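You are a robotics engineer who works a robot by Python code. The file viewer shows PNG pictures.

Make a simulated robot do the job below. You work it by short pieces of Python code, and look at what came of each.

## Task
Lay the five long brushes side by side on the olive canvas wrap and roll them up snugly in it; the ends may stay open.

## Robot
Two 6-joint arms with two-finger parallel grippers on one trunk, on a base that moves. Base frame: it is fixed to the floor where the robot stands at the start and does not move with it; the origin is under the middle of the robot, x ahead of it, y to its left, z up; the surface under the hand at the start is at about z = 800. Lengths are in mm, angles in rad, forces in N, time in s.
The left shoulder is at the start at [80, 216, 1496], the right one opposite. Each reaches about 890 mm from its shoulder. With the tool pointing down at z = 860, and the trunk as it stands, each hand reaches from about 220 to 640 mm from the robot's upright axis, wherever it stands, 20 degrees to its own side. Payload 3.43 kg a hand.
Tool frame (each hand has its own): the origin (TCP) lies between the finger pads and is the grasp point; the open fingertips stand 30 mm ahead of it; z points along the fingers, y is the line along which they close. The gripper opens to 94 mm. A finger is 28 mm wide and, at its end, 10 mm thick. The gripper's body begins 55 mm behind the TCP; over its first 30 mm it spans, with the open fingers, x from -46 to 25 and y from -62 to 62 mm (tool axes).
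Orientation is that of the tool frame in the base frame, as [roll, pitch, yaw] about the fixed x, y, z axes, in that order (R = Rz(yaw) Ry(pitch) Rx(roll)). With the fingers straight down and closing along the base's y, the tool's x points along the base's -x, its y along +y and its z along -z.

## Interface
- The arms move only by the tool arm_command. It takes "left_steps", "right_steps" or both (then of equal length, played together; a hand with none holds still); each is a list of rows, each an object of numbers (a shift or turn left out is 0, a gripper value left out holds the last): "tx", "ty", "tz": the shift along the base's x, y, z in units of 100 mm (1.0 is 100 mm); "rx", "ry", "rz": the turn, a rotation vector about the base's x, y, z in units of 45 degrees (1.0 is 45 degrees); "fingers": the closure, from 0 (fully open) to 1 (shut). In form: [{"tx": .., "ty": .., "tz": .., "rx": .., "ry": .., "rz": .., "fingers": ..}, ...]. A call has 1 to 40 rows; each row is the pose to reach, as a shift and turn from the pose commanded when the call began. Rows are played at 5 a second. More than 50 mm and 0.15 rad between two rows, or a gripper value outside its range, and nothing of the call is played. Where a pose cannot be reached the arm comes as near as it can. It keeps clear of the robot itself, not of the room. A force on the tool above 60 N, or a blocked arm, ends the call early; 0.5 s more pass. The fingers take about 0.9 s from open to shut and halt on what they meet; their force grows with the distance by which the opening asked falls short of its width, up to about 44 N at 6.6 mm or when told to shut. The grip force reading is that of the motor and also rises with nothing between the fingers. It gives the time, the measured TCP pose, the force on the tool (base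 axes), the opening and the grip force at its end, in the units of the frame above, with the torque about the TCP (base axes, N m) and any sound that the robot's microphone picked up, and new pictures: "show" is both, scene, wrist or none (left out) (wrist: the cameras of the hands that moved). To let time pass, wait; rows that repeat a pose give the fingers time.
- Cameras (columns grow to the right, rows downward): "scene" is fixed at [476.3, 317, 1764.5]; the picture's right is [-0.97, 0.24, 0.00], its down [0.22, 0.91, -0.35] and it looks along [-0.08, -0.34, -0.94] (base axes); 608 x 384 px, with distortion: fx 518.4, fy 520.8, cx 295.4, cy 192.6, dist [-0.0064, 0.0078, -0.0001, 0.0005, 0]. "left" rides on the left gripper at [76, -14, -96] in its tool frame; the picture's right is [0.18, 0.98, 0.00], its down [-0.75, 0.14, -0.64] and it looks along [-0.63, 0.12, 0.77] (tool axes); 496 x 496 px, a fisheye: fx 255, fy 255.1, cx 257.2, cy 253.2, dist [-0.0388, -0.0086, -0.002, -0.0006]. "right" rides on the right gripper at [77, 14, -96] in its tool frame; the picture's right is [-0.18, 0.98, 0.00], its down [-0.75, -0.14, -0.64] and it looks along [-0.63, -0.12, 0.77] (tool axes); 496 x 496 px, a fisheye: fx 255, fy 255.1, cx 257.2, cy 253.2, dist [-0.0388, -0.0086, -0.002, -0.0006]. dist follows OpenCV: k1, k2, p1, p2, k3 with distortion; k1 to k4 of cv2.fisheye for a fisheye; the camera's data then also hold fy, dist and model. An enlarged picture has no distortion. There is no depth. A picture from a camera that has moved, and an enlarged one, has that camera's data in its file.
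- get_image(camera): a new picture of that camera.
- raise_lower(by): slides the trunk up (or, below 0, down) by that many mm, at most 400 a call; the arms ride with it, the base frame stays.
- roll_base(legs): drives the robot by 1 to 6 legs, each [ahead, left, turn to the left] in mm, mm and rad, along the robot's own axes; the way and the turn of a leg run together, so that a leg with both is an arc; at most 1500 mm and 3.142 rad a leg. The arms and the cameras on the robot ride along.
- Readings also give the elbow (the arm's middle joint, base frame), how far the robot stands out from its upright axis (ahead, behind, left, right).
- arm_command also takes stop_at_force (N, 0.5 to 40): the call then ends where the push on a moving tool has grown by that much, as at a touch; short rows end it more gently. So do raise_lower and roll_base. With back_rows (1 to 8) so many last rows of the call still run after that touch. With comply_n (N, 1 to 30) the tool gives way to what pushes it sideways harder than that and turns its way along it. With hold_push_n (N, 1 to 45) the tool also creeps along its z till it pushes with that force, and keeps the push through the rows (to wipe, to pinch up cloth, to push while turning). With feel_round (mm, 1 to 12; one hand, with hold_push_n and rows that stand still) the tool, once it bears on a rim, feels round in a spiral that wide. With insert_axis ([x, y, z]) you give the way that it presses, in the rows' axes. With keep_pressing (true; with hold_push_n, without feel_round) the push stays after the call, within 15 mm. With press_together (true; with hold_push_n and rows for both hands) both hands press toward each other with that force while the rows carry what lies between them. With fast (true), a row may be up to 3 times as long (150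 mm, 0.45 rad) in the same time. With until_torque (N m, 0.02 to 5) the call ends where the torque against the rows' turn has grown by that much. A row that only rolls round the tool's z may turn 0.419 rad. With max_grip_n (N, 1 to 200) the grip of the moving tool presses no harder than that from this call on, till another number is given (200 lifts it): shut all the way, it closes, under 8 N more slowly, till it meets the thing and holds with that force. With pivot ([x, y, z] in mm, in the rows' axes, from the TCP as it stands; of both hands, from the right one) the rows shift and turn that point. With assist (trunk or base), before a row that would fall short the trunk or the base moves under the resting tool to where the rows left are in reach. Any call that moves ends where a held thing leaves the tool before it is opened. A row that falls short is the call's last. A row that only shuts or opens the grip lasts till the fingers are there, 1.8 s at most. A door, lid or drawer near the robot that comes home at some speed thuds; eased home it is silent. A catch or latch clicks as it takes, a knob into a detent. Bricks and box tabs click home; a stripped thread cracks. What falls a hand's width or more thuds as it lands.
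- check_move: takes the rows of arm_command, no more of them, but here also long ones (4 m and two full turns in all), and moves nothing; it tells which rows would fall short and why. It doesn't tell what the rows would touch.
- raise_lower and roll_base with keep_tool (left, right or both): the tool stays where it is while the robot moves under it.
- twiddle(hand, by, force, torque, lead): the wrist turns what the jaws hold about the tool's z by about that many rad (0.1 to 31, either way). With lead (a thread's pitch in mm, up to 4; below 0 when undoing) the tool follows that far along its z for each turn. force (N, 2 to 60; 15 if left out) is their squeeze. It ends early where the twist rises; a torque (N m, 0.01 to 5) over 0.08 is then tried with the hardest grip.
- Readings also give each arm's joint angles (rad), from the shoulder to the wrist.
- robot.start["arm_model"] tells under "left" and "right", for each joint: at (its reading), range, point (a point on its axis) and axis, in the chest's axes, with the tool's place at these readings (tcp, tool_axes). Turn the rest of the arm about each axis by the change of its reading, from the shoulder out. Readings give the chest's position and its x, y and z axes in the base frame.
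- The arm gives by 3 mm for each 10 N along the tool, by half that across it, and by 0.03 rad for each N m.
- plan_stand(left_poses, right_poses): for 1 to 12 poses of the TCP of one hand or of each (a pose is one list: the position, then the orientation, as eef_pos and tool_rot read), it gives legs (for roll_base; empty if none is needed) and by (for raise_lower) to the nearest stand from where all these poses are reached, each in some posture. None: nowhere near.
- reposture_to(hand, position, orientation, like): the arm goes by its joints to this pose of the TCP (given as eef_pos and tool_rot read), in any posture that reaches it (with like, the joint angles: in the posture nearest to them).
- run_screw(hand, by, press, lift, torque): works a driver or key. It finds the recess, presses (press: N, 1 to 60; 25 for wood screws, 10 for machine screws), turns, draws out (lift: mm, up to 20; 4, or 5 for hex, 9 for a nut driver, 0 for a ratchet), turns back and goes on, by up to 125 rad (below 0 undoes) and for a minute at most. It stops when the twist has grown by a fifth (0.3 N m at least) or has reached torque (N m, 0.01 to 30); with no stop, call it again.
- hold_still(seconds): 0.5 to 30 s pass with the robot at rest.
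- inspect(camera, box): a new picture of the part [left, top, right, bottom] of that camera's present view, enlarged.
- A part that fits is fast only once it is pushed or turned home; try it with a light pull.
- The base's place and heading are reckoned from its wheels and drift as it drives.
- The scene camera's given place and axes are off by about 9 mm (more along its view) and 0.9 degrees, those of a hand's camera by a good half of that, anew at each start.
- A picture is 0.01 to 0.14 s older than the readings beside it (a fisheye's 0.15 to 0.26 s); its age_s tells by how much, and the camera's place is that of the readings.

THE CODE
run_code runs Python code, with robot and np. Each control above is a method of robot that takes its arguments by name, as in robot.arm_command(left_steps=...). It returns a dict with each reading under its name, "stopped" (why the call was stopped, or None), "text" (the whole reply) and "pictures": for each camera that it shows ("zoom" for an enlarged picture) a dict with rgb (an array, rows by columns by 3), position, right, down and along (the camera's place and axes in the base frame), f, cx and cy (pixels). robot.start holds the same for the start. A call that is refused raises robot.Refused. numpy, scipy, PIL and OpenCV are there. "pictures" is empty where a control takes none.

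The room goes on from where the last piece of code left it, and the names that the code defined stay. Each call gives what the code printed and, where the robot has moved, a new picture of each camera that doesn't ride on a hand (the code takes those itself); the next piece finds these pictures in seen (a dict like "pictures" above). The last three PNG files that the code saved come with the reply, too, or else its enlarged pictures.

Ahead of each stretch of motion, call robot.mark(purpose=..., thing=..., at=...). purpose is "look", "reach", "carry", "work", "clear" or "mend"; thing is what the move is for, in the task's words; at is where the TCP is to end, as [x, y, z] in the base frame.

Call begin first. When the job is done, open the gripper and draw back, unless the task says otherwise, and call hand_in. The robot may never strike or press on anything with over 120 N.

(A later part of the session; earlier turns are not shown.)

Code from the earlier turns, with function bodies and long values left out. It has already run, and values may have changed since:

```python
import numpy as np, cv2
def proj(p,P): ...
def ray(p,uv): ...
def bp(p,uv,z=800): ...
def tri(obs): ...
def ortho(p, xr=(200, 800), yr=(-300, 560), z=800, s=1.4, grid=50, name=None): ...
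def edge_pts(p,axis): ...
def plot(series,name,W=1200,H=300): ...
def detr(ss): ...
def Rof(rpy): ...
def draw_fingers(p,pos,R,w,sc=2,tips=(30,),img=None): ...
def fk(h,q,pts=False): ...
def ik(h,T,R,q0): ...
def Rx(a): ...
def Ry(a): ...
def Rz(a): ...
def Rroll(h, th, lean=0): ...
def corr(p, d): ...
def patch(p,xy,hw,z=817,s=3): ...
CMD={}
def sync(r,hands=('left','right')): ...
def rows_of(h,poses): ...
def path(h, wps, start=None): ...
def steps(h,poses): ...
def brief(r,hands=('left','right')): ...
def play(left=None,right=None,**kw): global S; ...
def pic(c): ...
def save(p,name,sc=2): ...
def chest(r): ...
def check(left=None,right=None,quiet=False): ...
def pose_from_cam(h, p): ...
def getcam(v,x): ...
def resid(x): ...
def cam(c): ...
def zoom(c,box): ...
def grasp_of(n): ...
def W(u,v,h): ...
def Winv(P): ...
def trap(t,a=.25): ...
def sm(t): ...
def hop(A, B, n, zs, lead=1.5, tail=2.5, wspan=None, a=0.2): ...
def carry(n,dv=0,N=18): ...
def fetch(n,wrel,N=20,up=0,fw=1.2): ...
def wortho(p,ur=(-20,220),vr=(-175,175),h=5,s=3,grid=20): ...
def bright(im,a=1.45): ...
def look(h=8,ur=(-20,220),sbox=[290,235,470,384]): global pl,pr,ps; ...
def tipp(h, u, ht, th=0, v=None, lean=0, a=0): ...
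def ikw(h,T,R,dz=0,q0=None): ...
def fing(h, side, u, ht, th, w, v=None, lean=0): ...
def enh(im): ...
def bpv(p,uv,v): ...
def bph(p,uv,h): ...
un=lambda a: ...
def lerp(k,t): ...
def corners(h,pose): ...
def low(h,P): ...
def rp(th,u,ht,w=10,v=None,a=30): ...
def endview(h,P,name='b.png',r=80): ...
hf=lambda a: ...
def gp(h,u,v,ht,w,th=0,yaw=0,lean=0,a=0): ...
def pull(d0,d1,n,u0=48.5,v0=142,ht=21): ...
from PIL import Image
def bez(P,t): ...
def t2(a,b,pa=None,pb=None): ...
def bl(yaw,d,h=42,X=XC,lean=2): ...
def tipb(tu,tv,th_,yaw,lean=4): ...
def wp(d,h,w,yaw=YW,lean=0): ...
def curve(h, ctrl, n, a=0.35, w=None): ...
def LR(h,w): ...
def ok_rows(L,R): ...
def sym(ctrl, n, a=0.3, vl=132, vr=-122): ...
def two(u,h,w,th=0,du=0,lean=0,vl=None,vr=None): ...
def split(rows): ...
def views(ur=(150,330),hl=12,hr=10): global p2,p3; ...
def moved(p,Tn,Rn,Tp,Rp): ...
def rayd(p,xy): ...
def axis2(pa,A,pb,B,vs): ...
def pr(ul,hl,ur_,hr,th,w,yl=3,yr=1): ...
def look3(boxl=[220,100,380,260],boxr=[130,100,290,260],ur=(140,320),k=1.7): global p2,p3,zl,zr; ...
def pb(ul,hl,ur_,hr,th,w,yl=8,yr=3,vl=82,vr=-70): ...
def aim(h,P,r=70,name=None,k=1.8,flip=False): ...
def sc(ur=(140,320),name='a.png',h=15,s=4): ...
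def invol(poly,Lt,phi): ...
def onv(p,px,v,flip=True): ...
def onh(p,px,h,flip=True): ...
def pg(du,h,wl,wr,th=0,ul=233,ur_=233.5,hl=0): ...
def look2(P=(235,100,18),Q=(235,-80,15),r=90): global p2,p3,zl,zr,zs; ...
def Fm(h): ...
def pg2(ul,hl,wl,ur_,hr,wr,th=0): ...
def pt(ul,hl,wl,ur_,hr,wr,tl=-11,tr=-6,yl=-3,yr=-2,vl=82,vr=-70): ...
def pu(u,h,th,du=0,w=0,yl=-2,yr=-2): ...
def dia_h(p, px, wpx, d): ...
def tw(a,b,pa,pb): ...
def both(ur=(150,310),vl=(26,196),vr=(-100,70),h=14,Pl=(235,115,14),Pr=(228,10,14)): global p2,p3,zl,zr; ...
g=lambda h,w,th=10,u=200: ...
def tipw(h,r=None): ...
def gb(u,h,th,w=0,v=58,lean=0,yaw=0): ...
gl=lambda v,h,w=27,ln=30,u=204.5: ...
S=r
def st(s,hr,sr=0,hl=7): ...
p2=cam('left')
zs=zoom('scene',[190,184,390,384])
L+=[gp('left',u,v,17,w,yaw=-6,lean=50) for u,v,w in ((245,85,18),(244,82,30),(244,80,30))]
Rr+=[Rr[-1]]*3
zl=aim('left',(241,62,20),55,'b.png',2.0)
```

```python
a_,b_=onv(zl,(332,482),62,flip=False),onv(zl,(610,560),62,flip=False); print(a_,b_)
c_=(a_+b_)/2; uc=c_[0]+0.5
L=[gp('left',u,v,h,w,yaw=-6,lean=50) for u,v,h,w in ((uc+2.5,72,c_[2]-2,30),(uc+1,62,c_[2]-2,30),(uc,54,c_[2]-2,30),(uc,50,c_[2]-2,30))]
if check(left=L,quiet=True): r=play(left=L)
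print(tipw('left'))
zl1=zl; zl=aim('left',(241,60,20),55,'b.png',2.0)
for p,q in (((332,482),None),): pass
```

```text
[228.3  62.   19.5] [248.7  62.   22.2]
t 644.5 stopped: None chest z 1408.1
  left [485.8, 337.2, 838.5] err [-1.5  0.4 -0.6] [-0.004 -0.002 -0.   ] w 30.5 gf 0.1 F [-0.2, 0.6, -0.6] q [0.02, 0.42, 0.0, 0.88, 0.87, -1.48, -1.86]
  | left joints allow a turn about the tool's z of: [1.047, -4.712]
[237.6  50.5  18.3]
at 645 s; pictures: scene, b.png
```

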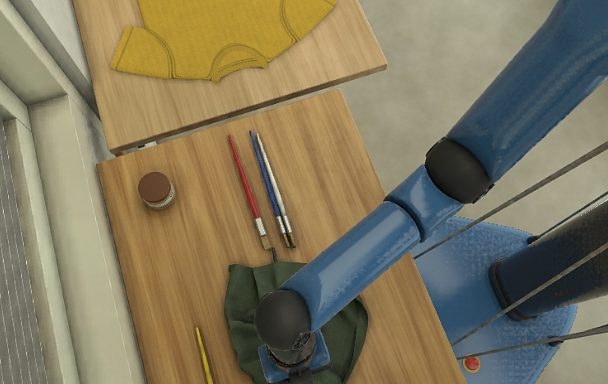

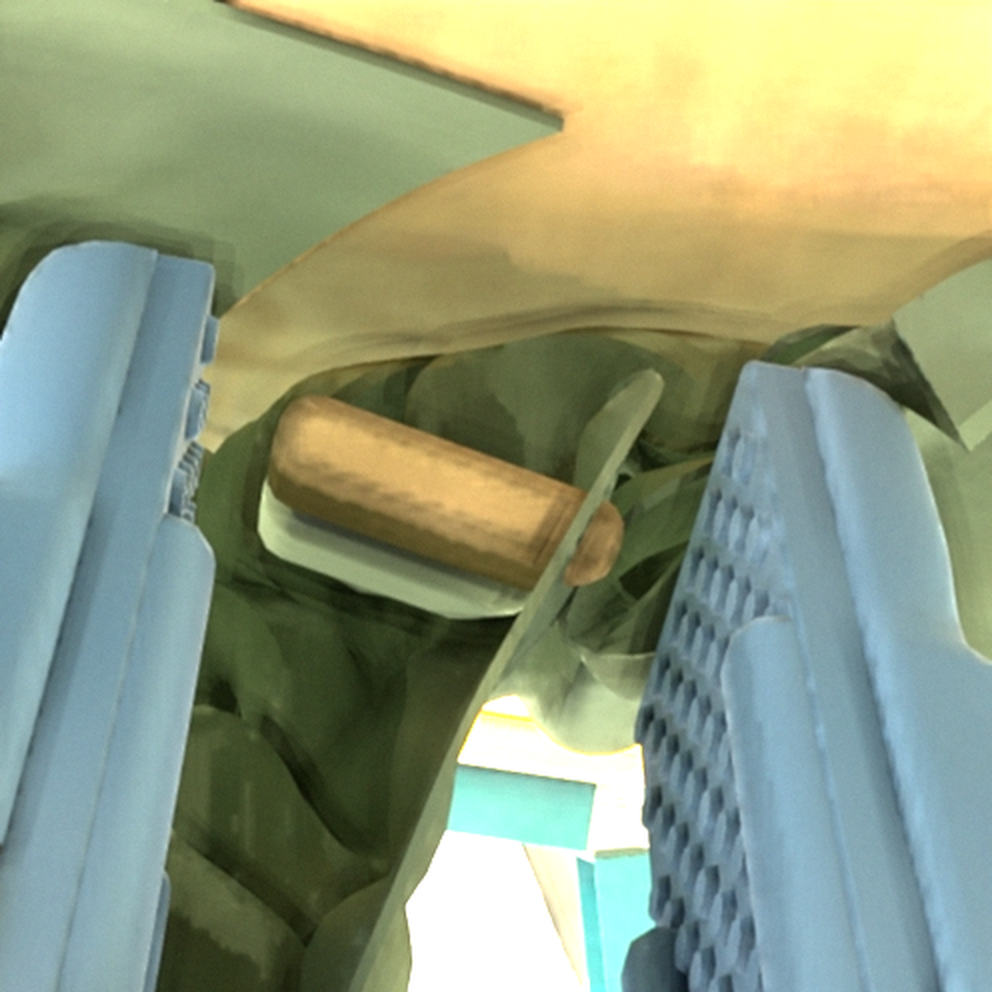

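```python
print(Winv(zl1['position']),Winv(zl['position']))
for v in (50,56,62,68,74):
    a1,b1=onv(zl1,(330,482),v,flip=False),onv(zl1,(611,560),v,flip=False)
    a2,b2=onv(zl,(270,447),v,flip=False),onv(zl,(623,545),v,flip=False)
    print(v,a1,b1,round(np.linalg.norm(a1-b1),1),'|',a2,b2,round(np.linalg.norm(a2-b2),1))
```

```text
[244.30990872 217.09939291  35.34054638] [239.36638601 187.18980852  37.13707084]
50 [226.9  50.   18.3] [249.2  50.   21.1] 22.5 | [226.3  50.   16. ] [249.5  50.   18.9] 23.4
56 [227.5  56.   18.9] [249.   56.   21.6] 21.7 | [226.9  56.   16.9] [249.   56.   19.7] 22.3
62 [228.2  62.   19.5] [248.8  62.   22.1] 20.8 | [227.5  62.   17.8] [248.6  62.   20.5] 21.3
68 [228.8  68.   20.2] [248.6  68.   22.7] 20.0 | [228.   68.   18.8] [248.1  68.   21.3] 20.3
74 [229.4  74.   20.8] [248.5  74.   23.2] 19.3 | [228.6  74.   19.7] [247.7  74.   22.1] 19.3
at 645 s; pictures: none, as the robot has not moved
```

```python
T,R,_=CMD['left']; r=play(left=[(T,R,w) for w in (12,0,0)])
zl=aim('left',(241,60,20),55,'b.png',2.0)
u0,v0,h0=uc,50,c_[2]-2
d=np.array([np.sin(np.radians(6)),np.cos(np.radians(6))])
def st(s,hr,sr=0,dh=0,ur_=236):
    return gp('left',u0+d[0]*s,v0+d[1]*s,h0+dh,0,yaw=-6,lean=50),gp('right',ur_-d[0]*sr,55-d[1]*sr,hr,0,lean=20)
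if S['left_grip_width']>15:
    L,Rr=split([st(5,60),st(10,58),st(15,56),st(20,55),st(25,55),st(30,55)])
    if check(left=L,right=Rr,quiet=True): r=play(left=L,right=Rr)
    zl=aim('left',(241,80,25),70,'c.png',2.0)
zr=aim('right',(235,20,15),90,'a.png',2.0)
```

```text
t 647.8 stopped: None chest z 1408.1
  left [485.8, 336.7, 839.0] err [-1.5 -0.1 -0.1] [-0.004 -0.001 -0.002] w 19.7 gf 44.4 F [-0.1, 1.0, -0.4] q [0.02, 0.42, 0.0, 0.88, 0.87, -1.49, -1.86]
  | left joints allow a turn about the tool's z of: [1.047, -4.712]
t 650.3 stopped: None chest z 1408.1
  left [487.2, 366.9, 839.9] err [-1.   0.2  0.8] [-0.006 -0.002 -0.   ] w 19.7 gf 44.0 F [0.0, -0.9, -0.3] q [0.08, 0.44, 0.0, 0.84, 0.86, -1.52, -1.91]
  right [482.8, 308.1, 881.9] err [-1.2 -0.2 -2.3] [ 0.004  0.003 -0.001] w 1.8 gf 13.5 F [-0.1, -0.2, 0.9] q [-0.38, 0.39, 0.0, 1.26, 0.33, -1.52, -1.18]
  | left joints allow a turn about the tool's z of: [1.047, -4.887]
  | right joints allow a turn about the tool's z of: [4.189, -1.745]
at 651 s; pictures: scene, b.png, c.png, a.png
```

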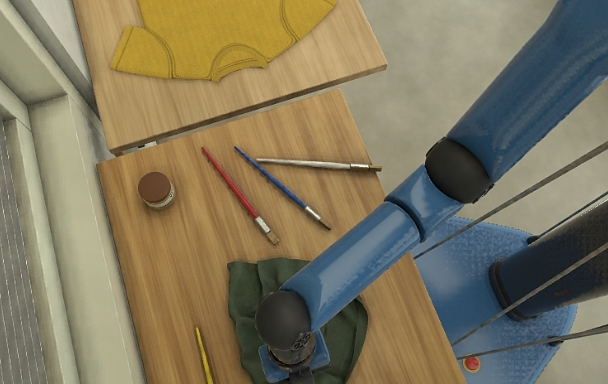

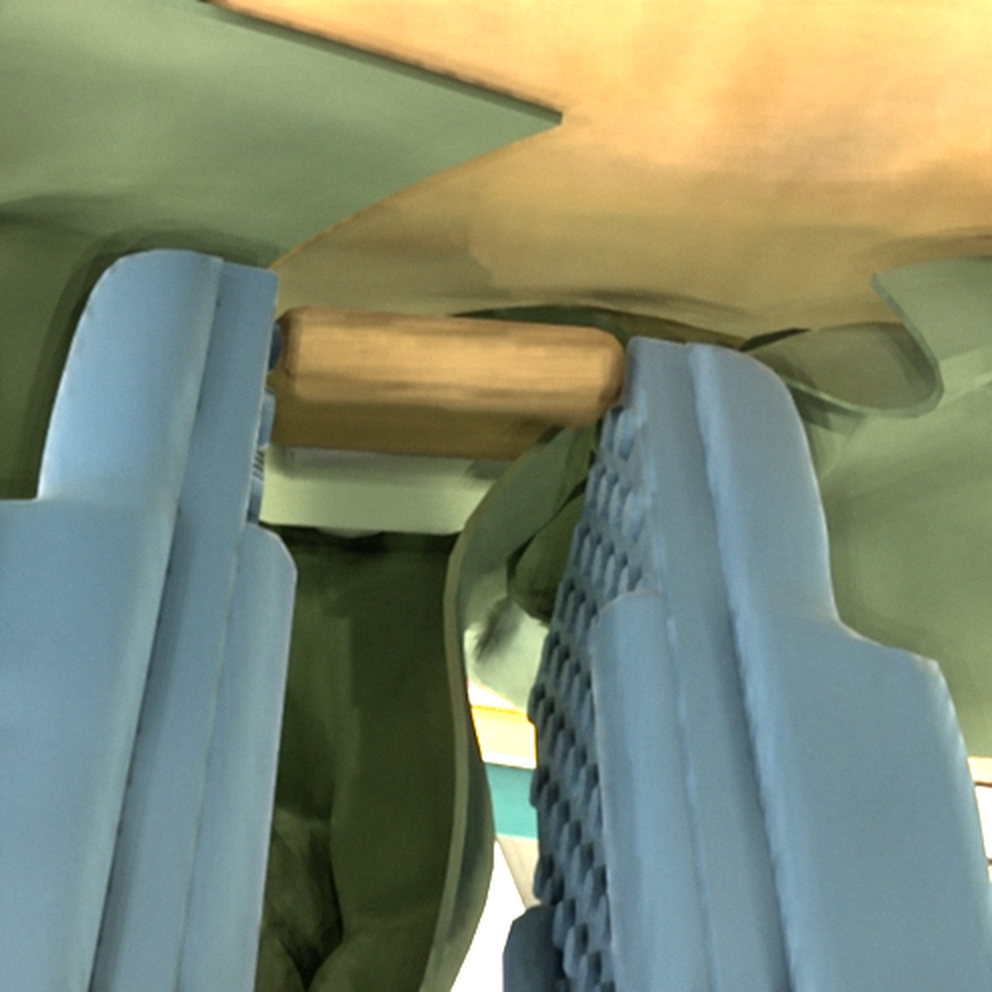

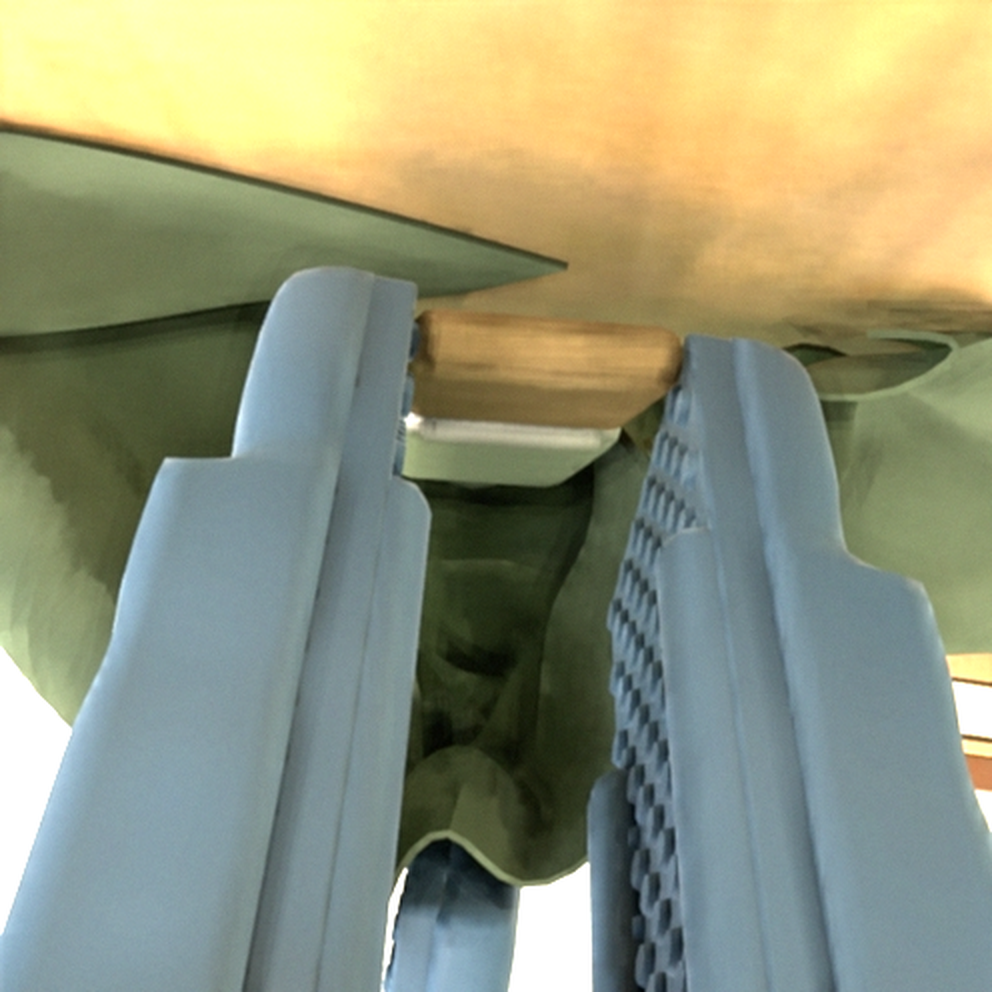

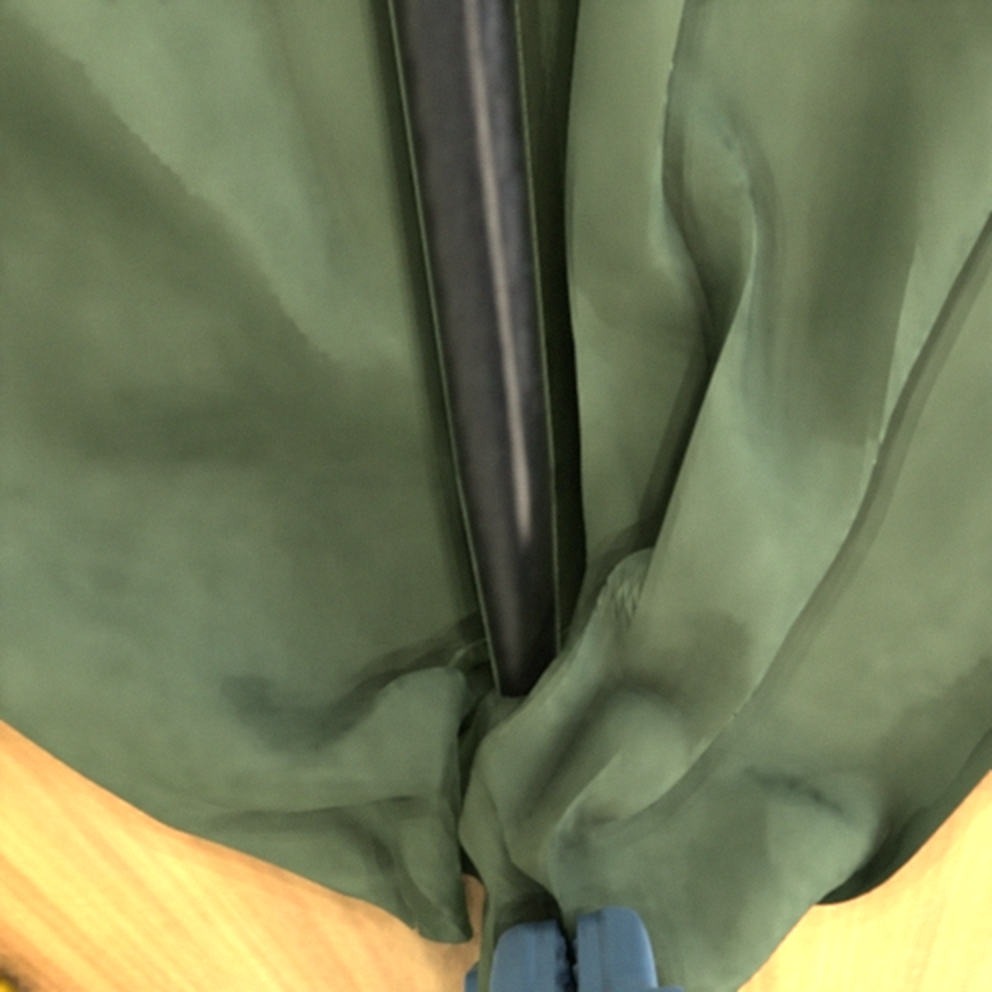

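```python
zs=zoom('scene',[180,100,420,300]); Image.fromarray(wortho(zs,ur=(-60,340),vr=(-480,-140),h=5,s=2.6,grid=20)).save('a.png')
L,Rr=split([st(30+10*i,55+1.5*i,dh=-0.8*i) for i in range(1,8)])
if check(left=L,right=Rr,quiet=True): r=play(left=L,right=Rr)
print(tipw('left'),tipw('right'))
zl=aim('left',(250,150,12),70,'b.png',1.7)
p3=cam('right'); Image.fromarray(bright(p3['rgb'],1.7)).resize((992,992),Image.LANCZOS).save('c.png')
```

```text
t 653.3 stopped: None chest z 1408.1
  left [489.4, 438.4, 834.7] err [-0.8  1.7  1.2] [-0.007 -0.002  0.001] w 19.6 gf 44.7 F [1.0, -0.8, 1.1] q [0.22, 0.54, 0.0, 0.65, 0.82, -1.56, -2.06]
  right [483.0, 308.7, 892.2] err [-1.   0.4 -2.5] [ 0.004  0.003 -0.001] w 1.8 gf 13.4 F [0.6, 1.9, -1.9] q [-0.38, 0.39, 0.0, 1.29, 0.33, -1.55, -1.17]
  | left joints allow a turn about the tool's z of: [0.873, -5.061]
  | right joints allow a turn about the tool's z of: [4.189, -1.745]
[248.8 151.1  14.6] [235.   55.6  63. ]
at 653 s; pictures: scene, a.png, b.png, c.png
```

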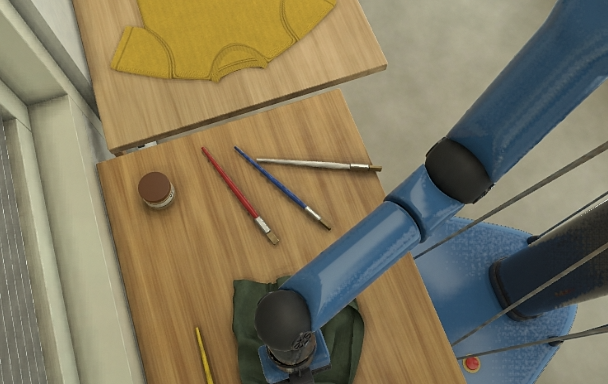

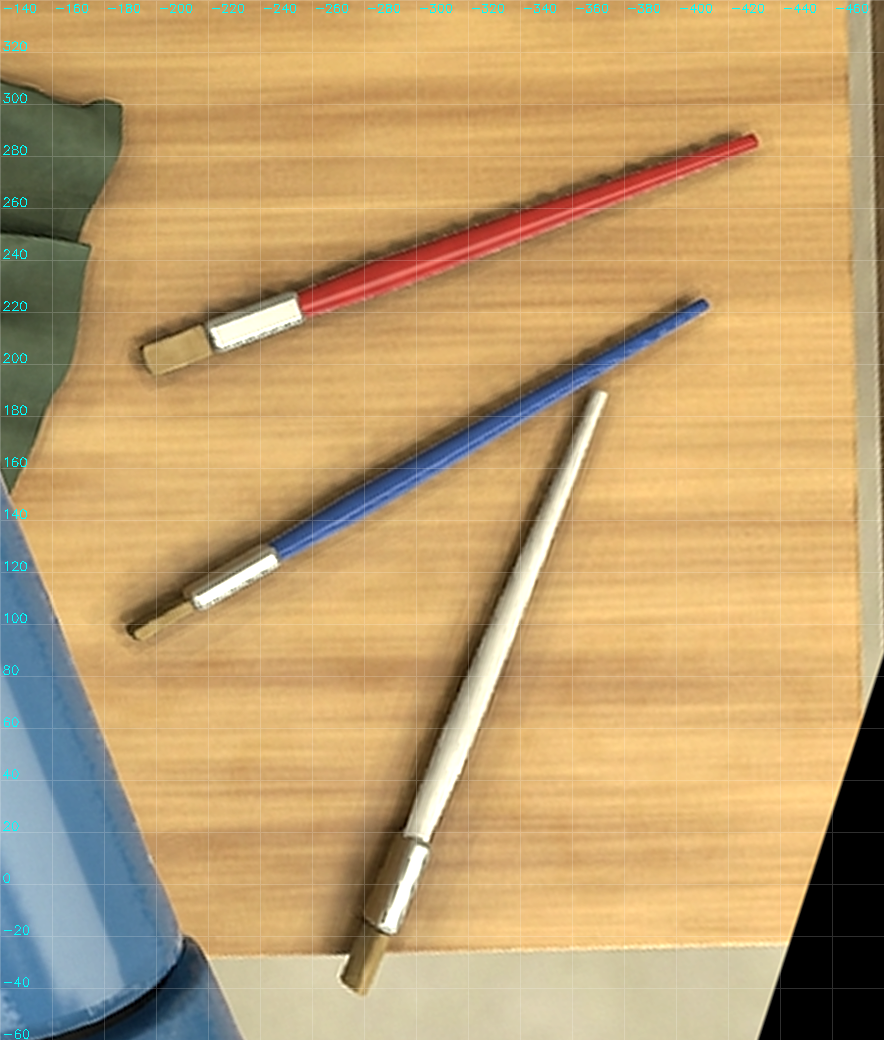

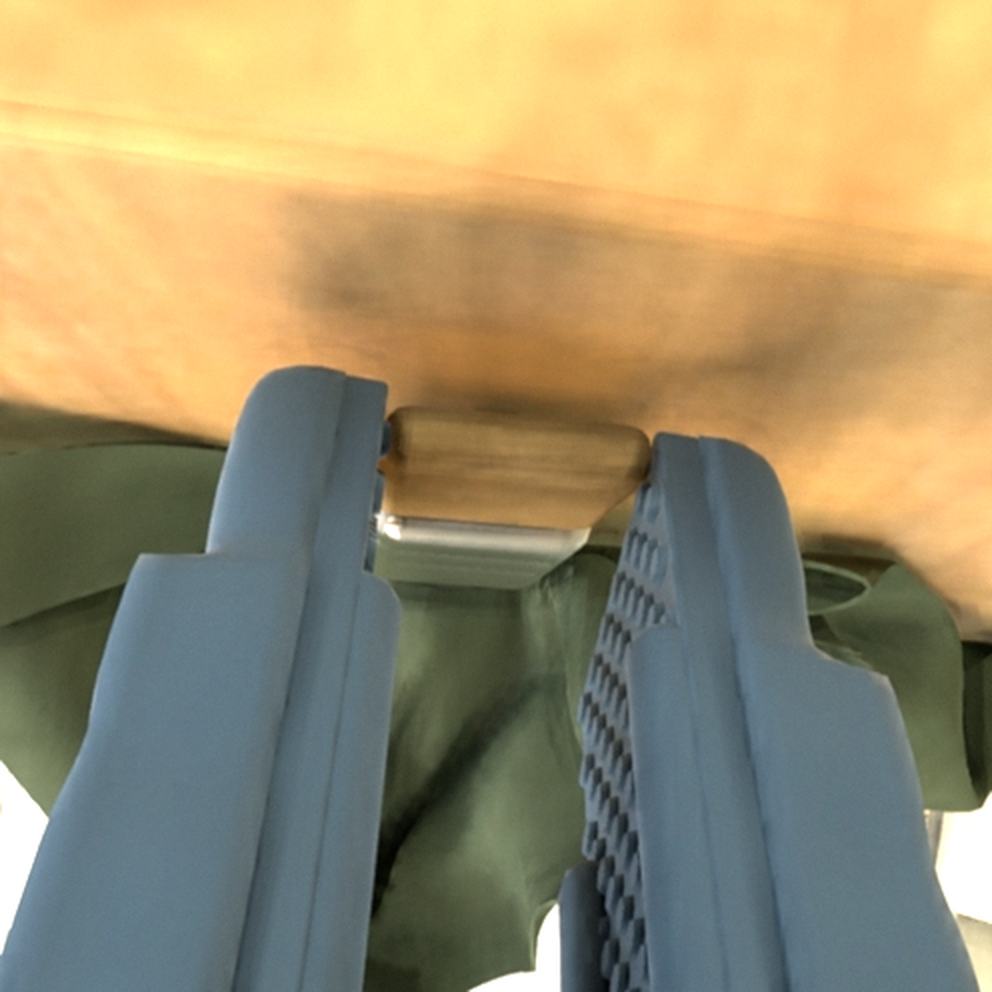

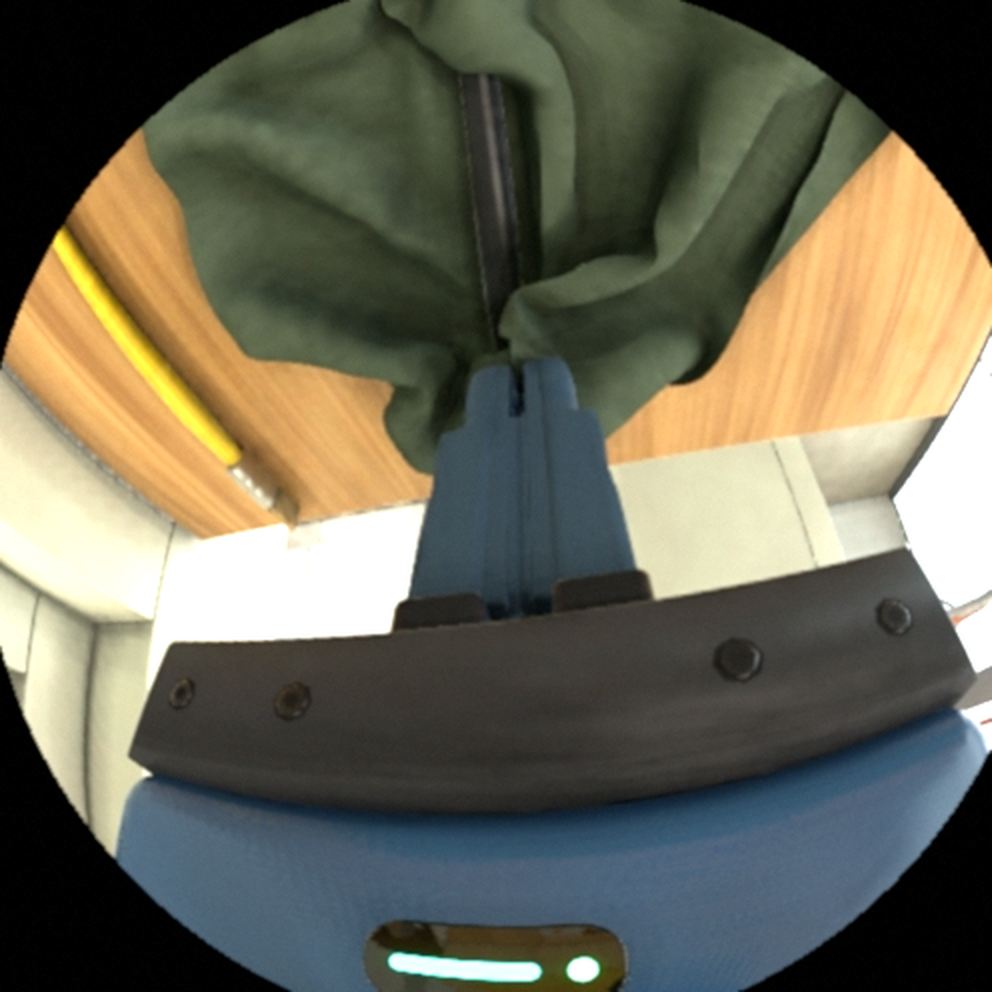

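```python
lp=lambda h,w: gp('left',u0+d[0]*100,v0+d[1]*100,h,w,yaw=-6,lean=50)
L=[lp(12.5,0),lp(11.5,0),lp(11.5,34),lp(11.5,34)]
Rr=[gp('right',237,58,h,0,lean=20) for h in (56,50,50,50)]
r=play(left=L,right=Rr)
L=curve('left',[(249.5,149.5,11.5,-6,50,0,34),(249,152,36,-6,30,0,34),(248,136,34,-6,0,0,34),(247,132,24,-6,0,0,34)],10)
Rr=curve('right',[(237,58,50,0,20,0,0),(237,52,50,0,24,0,0)],10)
if check(left=L,right=Rr): r=play(left=L,right=Rr)
print(tipw('left'),tipw('right'))
zl=aim('left',(247,125,6),70,'b.png',1.7)
p2=cam('left'); p3=cam('right')
Image.fromarray(np.hstack([wortho(p2,ur=(190,300),vr=(60,190),h=6,s=6,grid=10),wortho(p3,ur=(190,300),vr=(-40,90),h=10,s=6,grid=10)])).save('a.png')
```

```text
t 654.6 stopped: None chest z 1408.1
  left [489.3, 436.1, 832.7] err [-0.9 -0.6  0.9] [ 0.005 -0.005  0.004] w 33.6 gf 0.1 F [-0.2, -0.2, 0.0] q [0.22, 0.53, 0.0, 0.66, 0.81, -1.56, -2.06]
  right [485.3, 311.4, 877.7] err [ 0.5  0.  -1.5] [ 0.004  0.003 -0.001] w 1.8 gf 13.6 F [0.2, 0.1, 0.3] q [-0.39, 0.4, 0.0, 1.23, 0.33, -1.5, -1.18]
  | left joints allow a turn about the tool's z of: [0.873, -5.061]
  | right joints allow a turn about the tool's z of: [4.189, -1.745]
check 10 [(8.4, 0.145), (1.0, 0.009)] every row is in reach
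t 657.0 stopped: None chest z 1408.1
  left [488.8, 397.0, 856.3] err [0.4 0.9 1.3] [-0.001  0.001 -0.   ] w 33.6 gf 0.0 F [-0.6, -0.3, -0.2] q [-0.19, 0.35, 0.0, 1.28, 0.0, -1.63, -1.49]
  right [485.7, 302.3, 876.1] err [ 0.4 -1.2 -2.3] [ 0.003  0.01  -0.001] w 1.8 gf 13.8 F [0.3, 0.1, 0.0] q [-0.35, 0.38, 0.0, 1.24, 0.4, -1.48, -1.23]
  | left joints allow a turn about the tool's z of: [1.396, -4.363]
  | right joints allow a turn about the tool's z of: [4.189, -1.745]
[247.4 132.8  25.3] [237.   50.9  47.7]
at 657 s; pictures: scene, b.png, a.png
```

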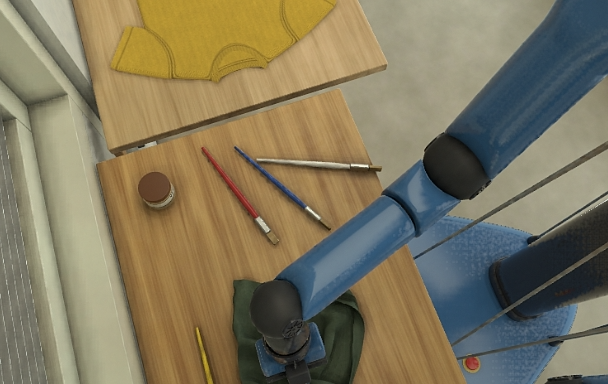

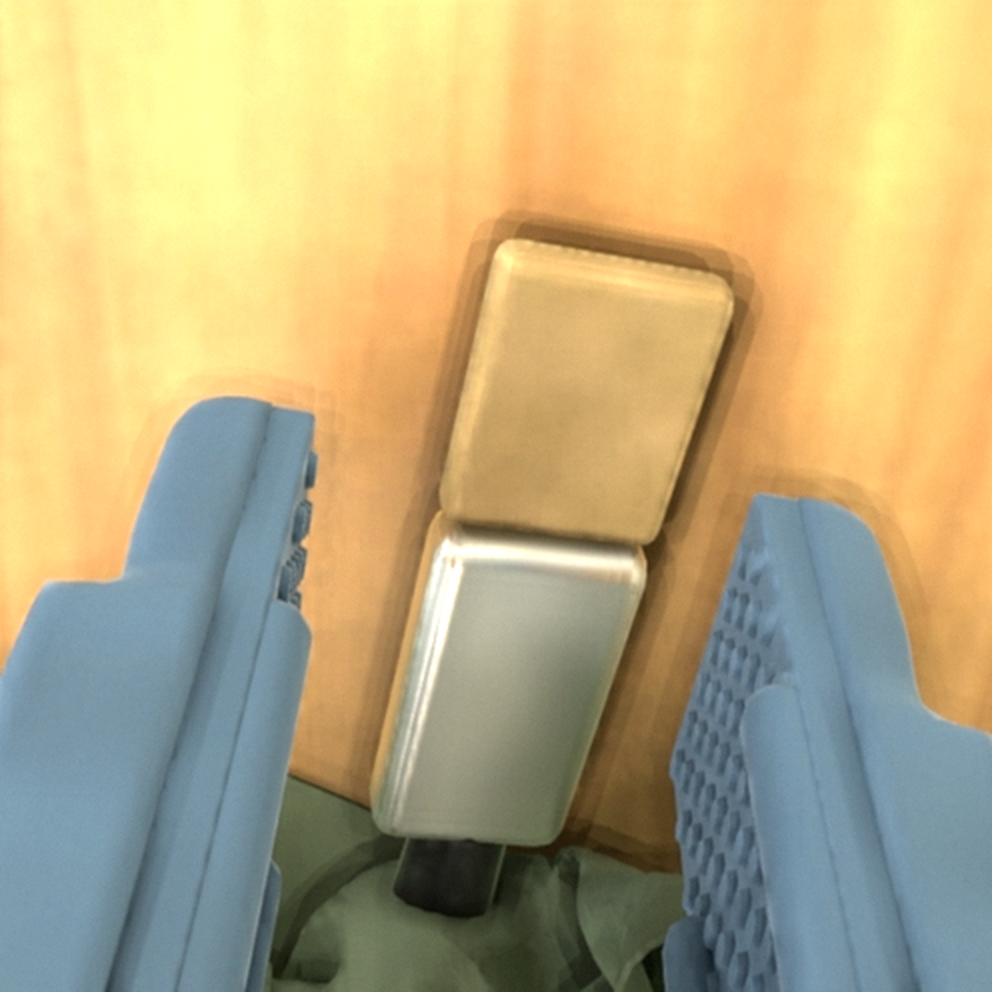

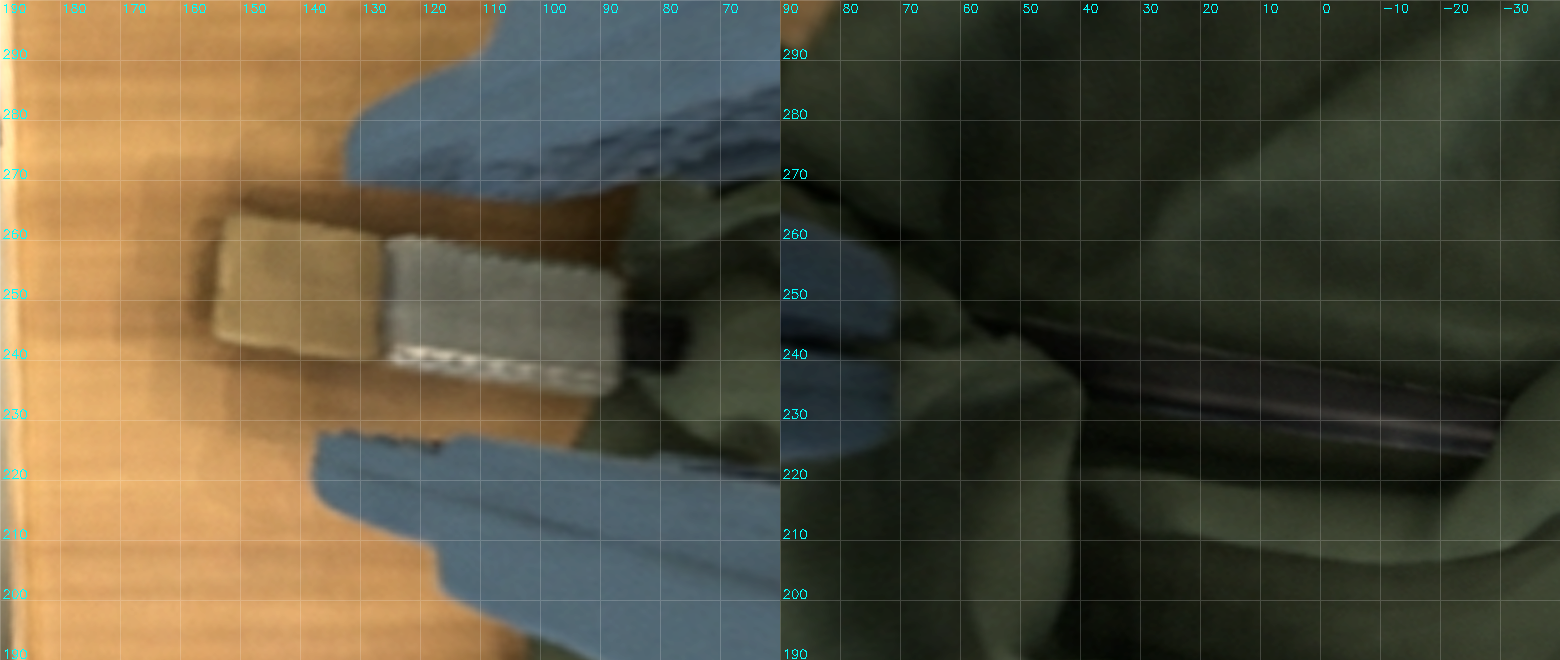

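```python
yw=-8.3; d=np.array([np.sin(np.radians(-yw)),np.cos(np.radians(-yw))])
r=play(left=[gp('left',248.6,v,h,w,yaw=yw) for v,h,w in ((124,17,34),(119,8,32),(118,2.2,30),(118,2.2,22),(118,2.2,0),(118,2.2,0))])
print(tipw('left'))
def st(s,hr,sr=0,hl=6):
    return gp('left',248.6+d[0]*s,118+d[1]*s,hl,0,yaw=yw),gp('right',239-d[0]*sr,52-d[1]*sr,hr,0,lean=24)
s=0;sr=0
if 17<S['left_grip_width']<23:
  for k in range(6):
    rows=[st(s+5*i,min(58,51+(s+5*i)/3),sr+1.0*i) for i in range(1,7)]
    L,Rr=split(rows)
    if not check(left=L,right=Rr,quiet=True): break
    r=play(left=L,right=Rr); s+=30; sr+=6
    if max(np.linalg.norm(Fm('left')),np.linalg.norm(Fm('right')))>6 or r['stopped']: break
print(s,sr,tipw('left'),tipw('right'))
p3=cam('right'); Image.fromarray(bright(p3['rgb'],1.7)).resize((992,992),Image.LANCZOS).save('c.png')
```

```text
t 658.7 stopped: None chest z 1408.1
  left [491.1, 382.6, 832.6] err [ 0.   0.3 -0.6] [-0.001  0.002  0.001] w 20.7 gf 44.0 F [0.7, 1.0, 0.6] q [-0.22, 0.37, 0.0, 1.18, 0.0, -1.55, -1.5]
  | left joints allow a turn about the tool's z of: [1.396, -4.363]
[248.6 118.3   1.6]
t 660.4 stopped: None chest z 1408.1
  left [493.5, 413.9, 837.3] err [0.4 1.7 0.3] [-0.001  0.002  0.001] w 20.7 gf 44.0 F [0.7, -0.2, -1.1] q [-0.15, 0.36, 0.0, 1.2, 0.0, -1.56, -1.56]
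  right [487.1, 296.1, 885.6] err [ 0.2 -1.5 -0.8] [ 0.004  0.008 -0.002] w 1.7 gf 13.1 F [0.8, -0.4, 0.5] q [-0.33, 0.38, 0.0, 1.27, 0.4, -1.52, -1.23]
  | left joints allow a turn about the tool's z of: [1.396, -4.538]
  | right joints allow a turn about the tool's z of: [4.189, -1.745]
t 662.1 stopped: None chest z 1408.1
  left [494.6, 442.2, 836.0] err [-0.6  0.  -1. ] [-0.002  0.002  0.001] w 20.7 gf 44.2 F [-0.3, -2.7, 0.1] q [-0.09, 0.36, 0.0, 1.2, 0.0, -1.56, -1.62]
  right [487.1, 291.2, 884.8] err [ 0.6 -0.4 -1.6] [ 0.004  0.008 -0.002] w 1.5 gf 12.2 F [0.6, 0.5, -1.1] q [-0.32, 0.37, 0.0, 1.28, 0.4, -1.52, -1.24]
  | left joints allow a turn about the tool's z of: [1.396, -4.538]
  | right joints allow a turn about the tool's z of: [4.189, -1.745]
t 663.8 stopped: None chest z 1408.1
  left [498.2, 472.5, 835.5] err [ 0.9  0.4 -1.5] [-0.005  0.002  0.001] w 20.7 gf 44.0 F [-1.0, -2.5, 0.3] q [-0.03, 0.37, 0.0, 1.18, 0.0, -1.56, -1.69]
  right [485.7, 286.2, 885.3] err [-0.4  0.6 -1.1] [ 0.004  0.009 -0.004] w 1.3 gf 12.2 F [0.1, 1.5, -0.9] q [-0.31, 0.36, 0.0, 1.3, 0.4, -1.53, -1.24]
  | left joints allow a turn about the tool's z of: [1.222, -4.538]
  | right joints allow a turn about the tool's z of: [4.189, -1.745]
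t 665.5 stopped: None chest z 1408.1
  left [499.1, 503.2, 836.0] err [-0.3  1.2 -1. ] [-0.005  0.002  0.001] w 20.7 gf 44.2 F [-0.6, -2.3, -0.2] q [0.04, 0.39, 0.0, 1.16, 0.0, -1.55, -1.75]
  right [484.9, 279.4, 884.5] err [-0.8 -0.3 -1.9] [ 0.002  0.009 -0.001] w 1.3 gf 12.0 F [0.4, 3.0, -0.2] q [-0.3, 0.35, 0.0, 1.31, 0.41, -1.54, -1.25]
  | left joints allow a turn about the tool's z of: [1.222, -4.712]
  | right joints allow a turn about the tool's z of: [4.189, -1.745]
t 667.2 stopped: None chest z 1408.1
  left [501.5, 533.2, 837.5] err [-0.   1.3  0.5] [-0.005  0.002  0.001] w 20.7 gf 43.7 F [0.5, -1.8, 2.0] q [0.1, 0.41, 0.0, 1.13, 0.0, -1.54, -1.81]
  right [486.7, 273.8, 885.7] err [ 1.4  0.1 -0.7] [ 0.002  0.009 -0.001] w 1.3 gf 12.4 F [-0.6, 0.9, -1.1] q [-0.29, 0.34, 0.0, 1.32, 0.41, -1.55, -1.26]
  | left joints allow a turn about the tool's z of: [1.047, -4.712]
  | right joints allow a turn about the tool's z of: [4.189, -1.745]
t 668.9 stopped: None chest z 1408.1
  left [502.2, 560.6, 836.1] err [-1.4 -1.3 -0.9] [-0.008  0.001 -0.001] w 20.2 gf 42.3 F [-0.6, -3.9, 0.9] q [0.15, 0.43, 0.0, 1.09, 0.01, -1.53, -1.87]
  right [484.8, 269.4, 885.3] err [-0.   1.7 -1.1] [0.005 0.01  0.   ] w 1.3 gf 12.0 F [0.3, 4.4, -1.3] q [-0.28, 0.34, 0.0, 1.33, 0.41, -1.56, -1.27]
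  | left joints allow a turn about the tool's z of: [1.047, -4.887]
  | right joints allow a turn about the tool's z of: [4.189, -1.745]
180 36 [273.  294.7   5.1] [233.6  18.2  57. ]
at 669 s; pictures: scene, c.png
```

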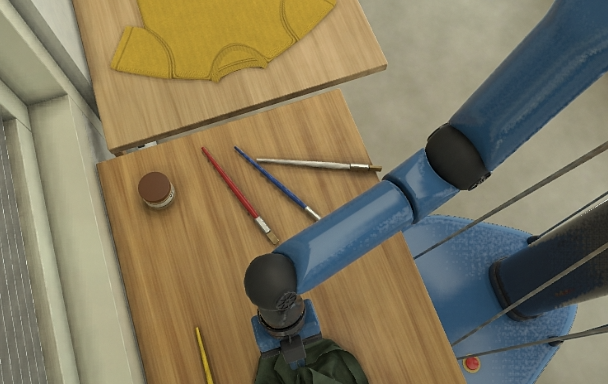

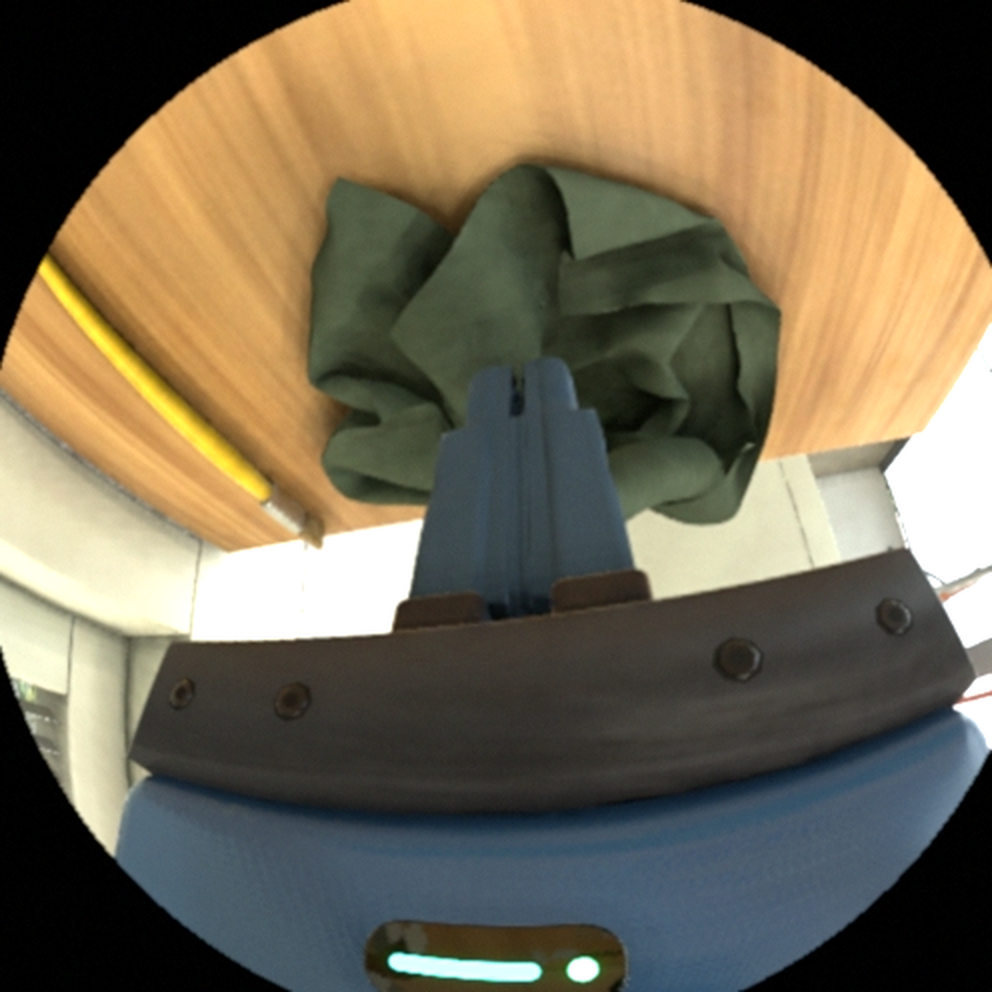

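```python
Rr=curve('right',[(233.8,16.4,58,0,24,0,0),(215,26,68,0,22,0,0),(196,44,76,0,20,0,0)],5)
if check(right=Rr,quiet=True): r=play(right=Rr)
p3=cam('right'); Image.fromarray(bright(p3['rgb'],1.7)).resize((992,992),Image.LANCZOS).save('c.png')
zr=aim('right',(245,110,20),90,'b.png',1.9)
```

```text
t 674.2 stopped: None chest z 1408.1
  right [444.6, 295.7, 903.9] err [-0.3  1.4 -1.3] [ 0.003  0.005 -0.007] w 1.3 gf 11.9 F [0.6, 1.7, -1.0] q [-0.39, 0.27, 0.0, 1.5, 0.33, -1.63, -1.12]
  | right joints allow a turn about the tool's z of: [4.014, -1.745]
at 675 s; pictures: scene, c.png, b.png
```

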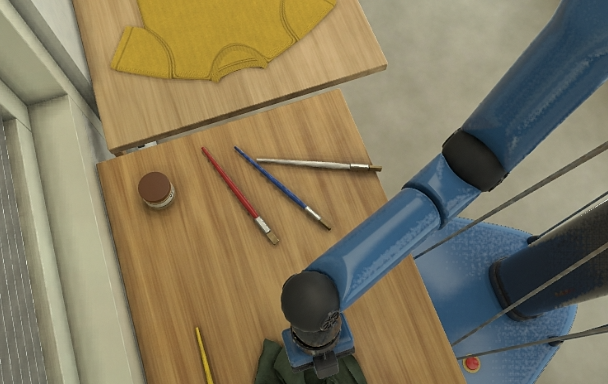

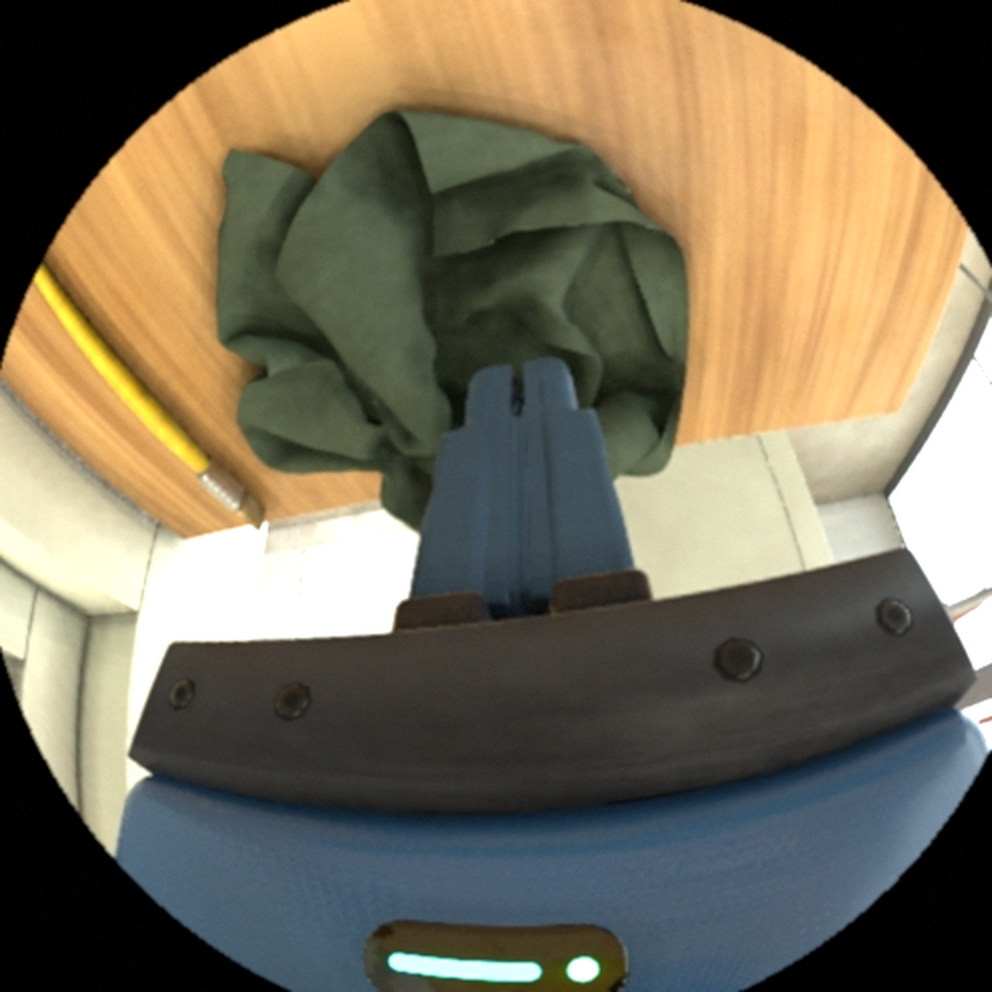

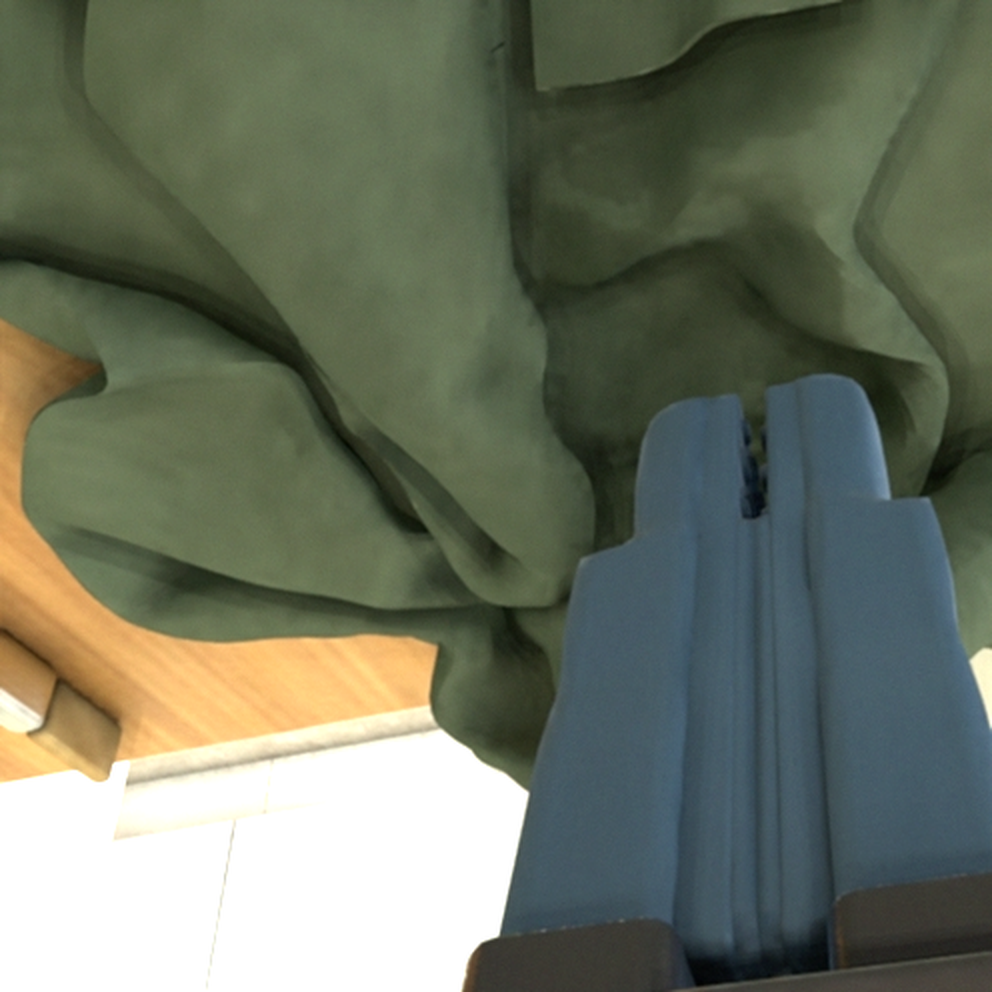

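```python
def st2(a):
    return gp('left',248.6+d[0]*(180+0.4*a),118+d[1]*(180+0.4*a),6,0,yaw=yw),gp('right',196-d[0]*0.6*a,44-d[1]*0.6*a,76,0,lean=20)
a=0
for k in range(3):
    L,Rr=split([st2(a+5*i) for i in range(1,6)])
    if not check(left=L,right=Rr,quiet=True): break
    r=play(left=L,right=Rr); a+=25
    if max(np.linalg.norm(Fm('left')),np.linalg.norm(Fm('right')))>5 or r['stopped'] or S['right_grip_width']<0.6: break
print(a,tipw('left'),tipw('right'))
p3=cam('right'); Image.fromarray(bright(p3['rgb'],1.7)).resize((992,992),Image.LANCZOS).save('c.png')
p2=cam('left'); Image.fromarray(bright(p2['rgb'],1.3)).resize((992,992),Image.LANCZOS).save('b.png')
```

```text
t 680.5 stopped: None chest z 1408.1
  left [503.3, 573.0, 836.2] err [-1.   1.2 -0.8] [0.001 0.002 0.001] w 20.1 gf 42.0 F [0.0, 0.1, 0.5] q [0.17, 0.44, 0.0, 1.07, 0.0, -1.52, -1.88]
  right [444.1, 278.4, 904.1] err [ 0.2 -1.  -1.1] [ 0.005  0.006 -0.005] w 1.3 gf 11.6 F [-0.6, -0.1, -1.1] q [-0.36, 0.25, 0.0, 1.53, 0.33, -1.65, -1.15]
  | left joints allow a turn about the tool's z of: [1.047, -4.887]
  | right joints allow a turn about the tool's z of: [4.014, -1.745]
t 681.9 stopped: None chest z 1408.1
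  left [503.9, 582.9, 836.0] err [-1.1  1.1 -1. ] [0.001 0.002 0.001] w 20.1 gf 41.6 F [0.1, 0.2, 0.1] q [0.19, 0.46, 0.0, 1.05, -0.0, -1.51, -1.9]
  right [441.0, 264.9, 904.3] err [-1.8  0.5 -0.9] [ 0.005  0.006 -0.005] w 1.3 gf 11.8 F [0.6, 0.9, 0.4] q [-0.33, 0.23, 0.0, 1.56, 0.34, -1.67, -1.18]
  | left joints allow a turn about the tool's z of: [1.047, -4.887]
  | right joints allow a turn about the tool's z of: [4.189, -1.745]
t 683.3 stopped: None chest z 1408.1
  left [504.6, 592.2, 836.5] err [-1.1  0.4 -0.5] [0.001 0.002 0.001] w 20.0 gf 41.6 F [-0.4, -0.5, -0.4] q [0.21, 0.47, 0.0, 1.03, 0.0, -1.5, -1.92]
  right [441.2, 248.0, 904.0] err [-0.6 -1.4 -1.2] [ 0.005  0.006 -0.005] w 1.3 gf 11.7 F [0.8, 0.9, -1.5] q [-0.3, 0.21, 0.0, 1.59, 0.34, -1.69, -1.2]
  | left joints allow a turn about the tool's z of: [1.047, -4.887]
  | right joints allow a turn about the tool's z of: [4.189, -1.745]
75 [277.8 326.3   5.5] [188.7  -1.8  74.9]
at 684 s; pictures: scene, c.png, b.png
```

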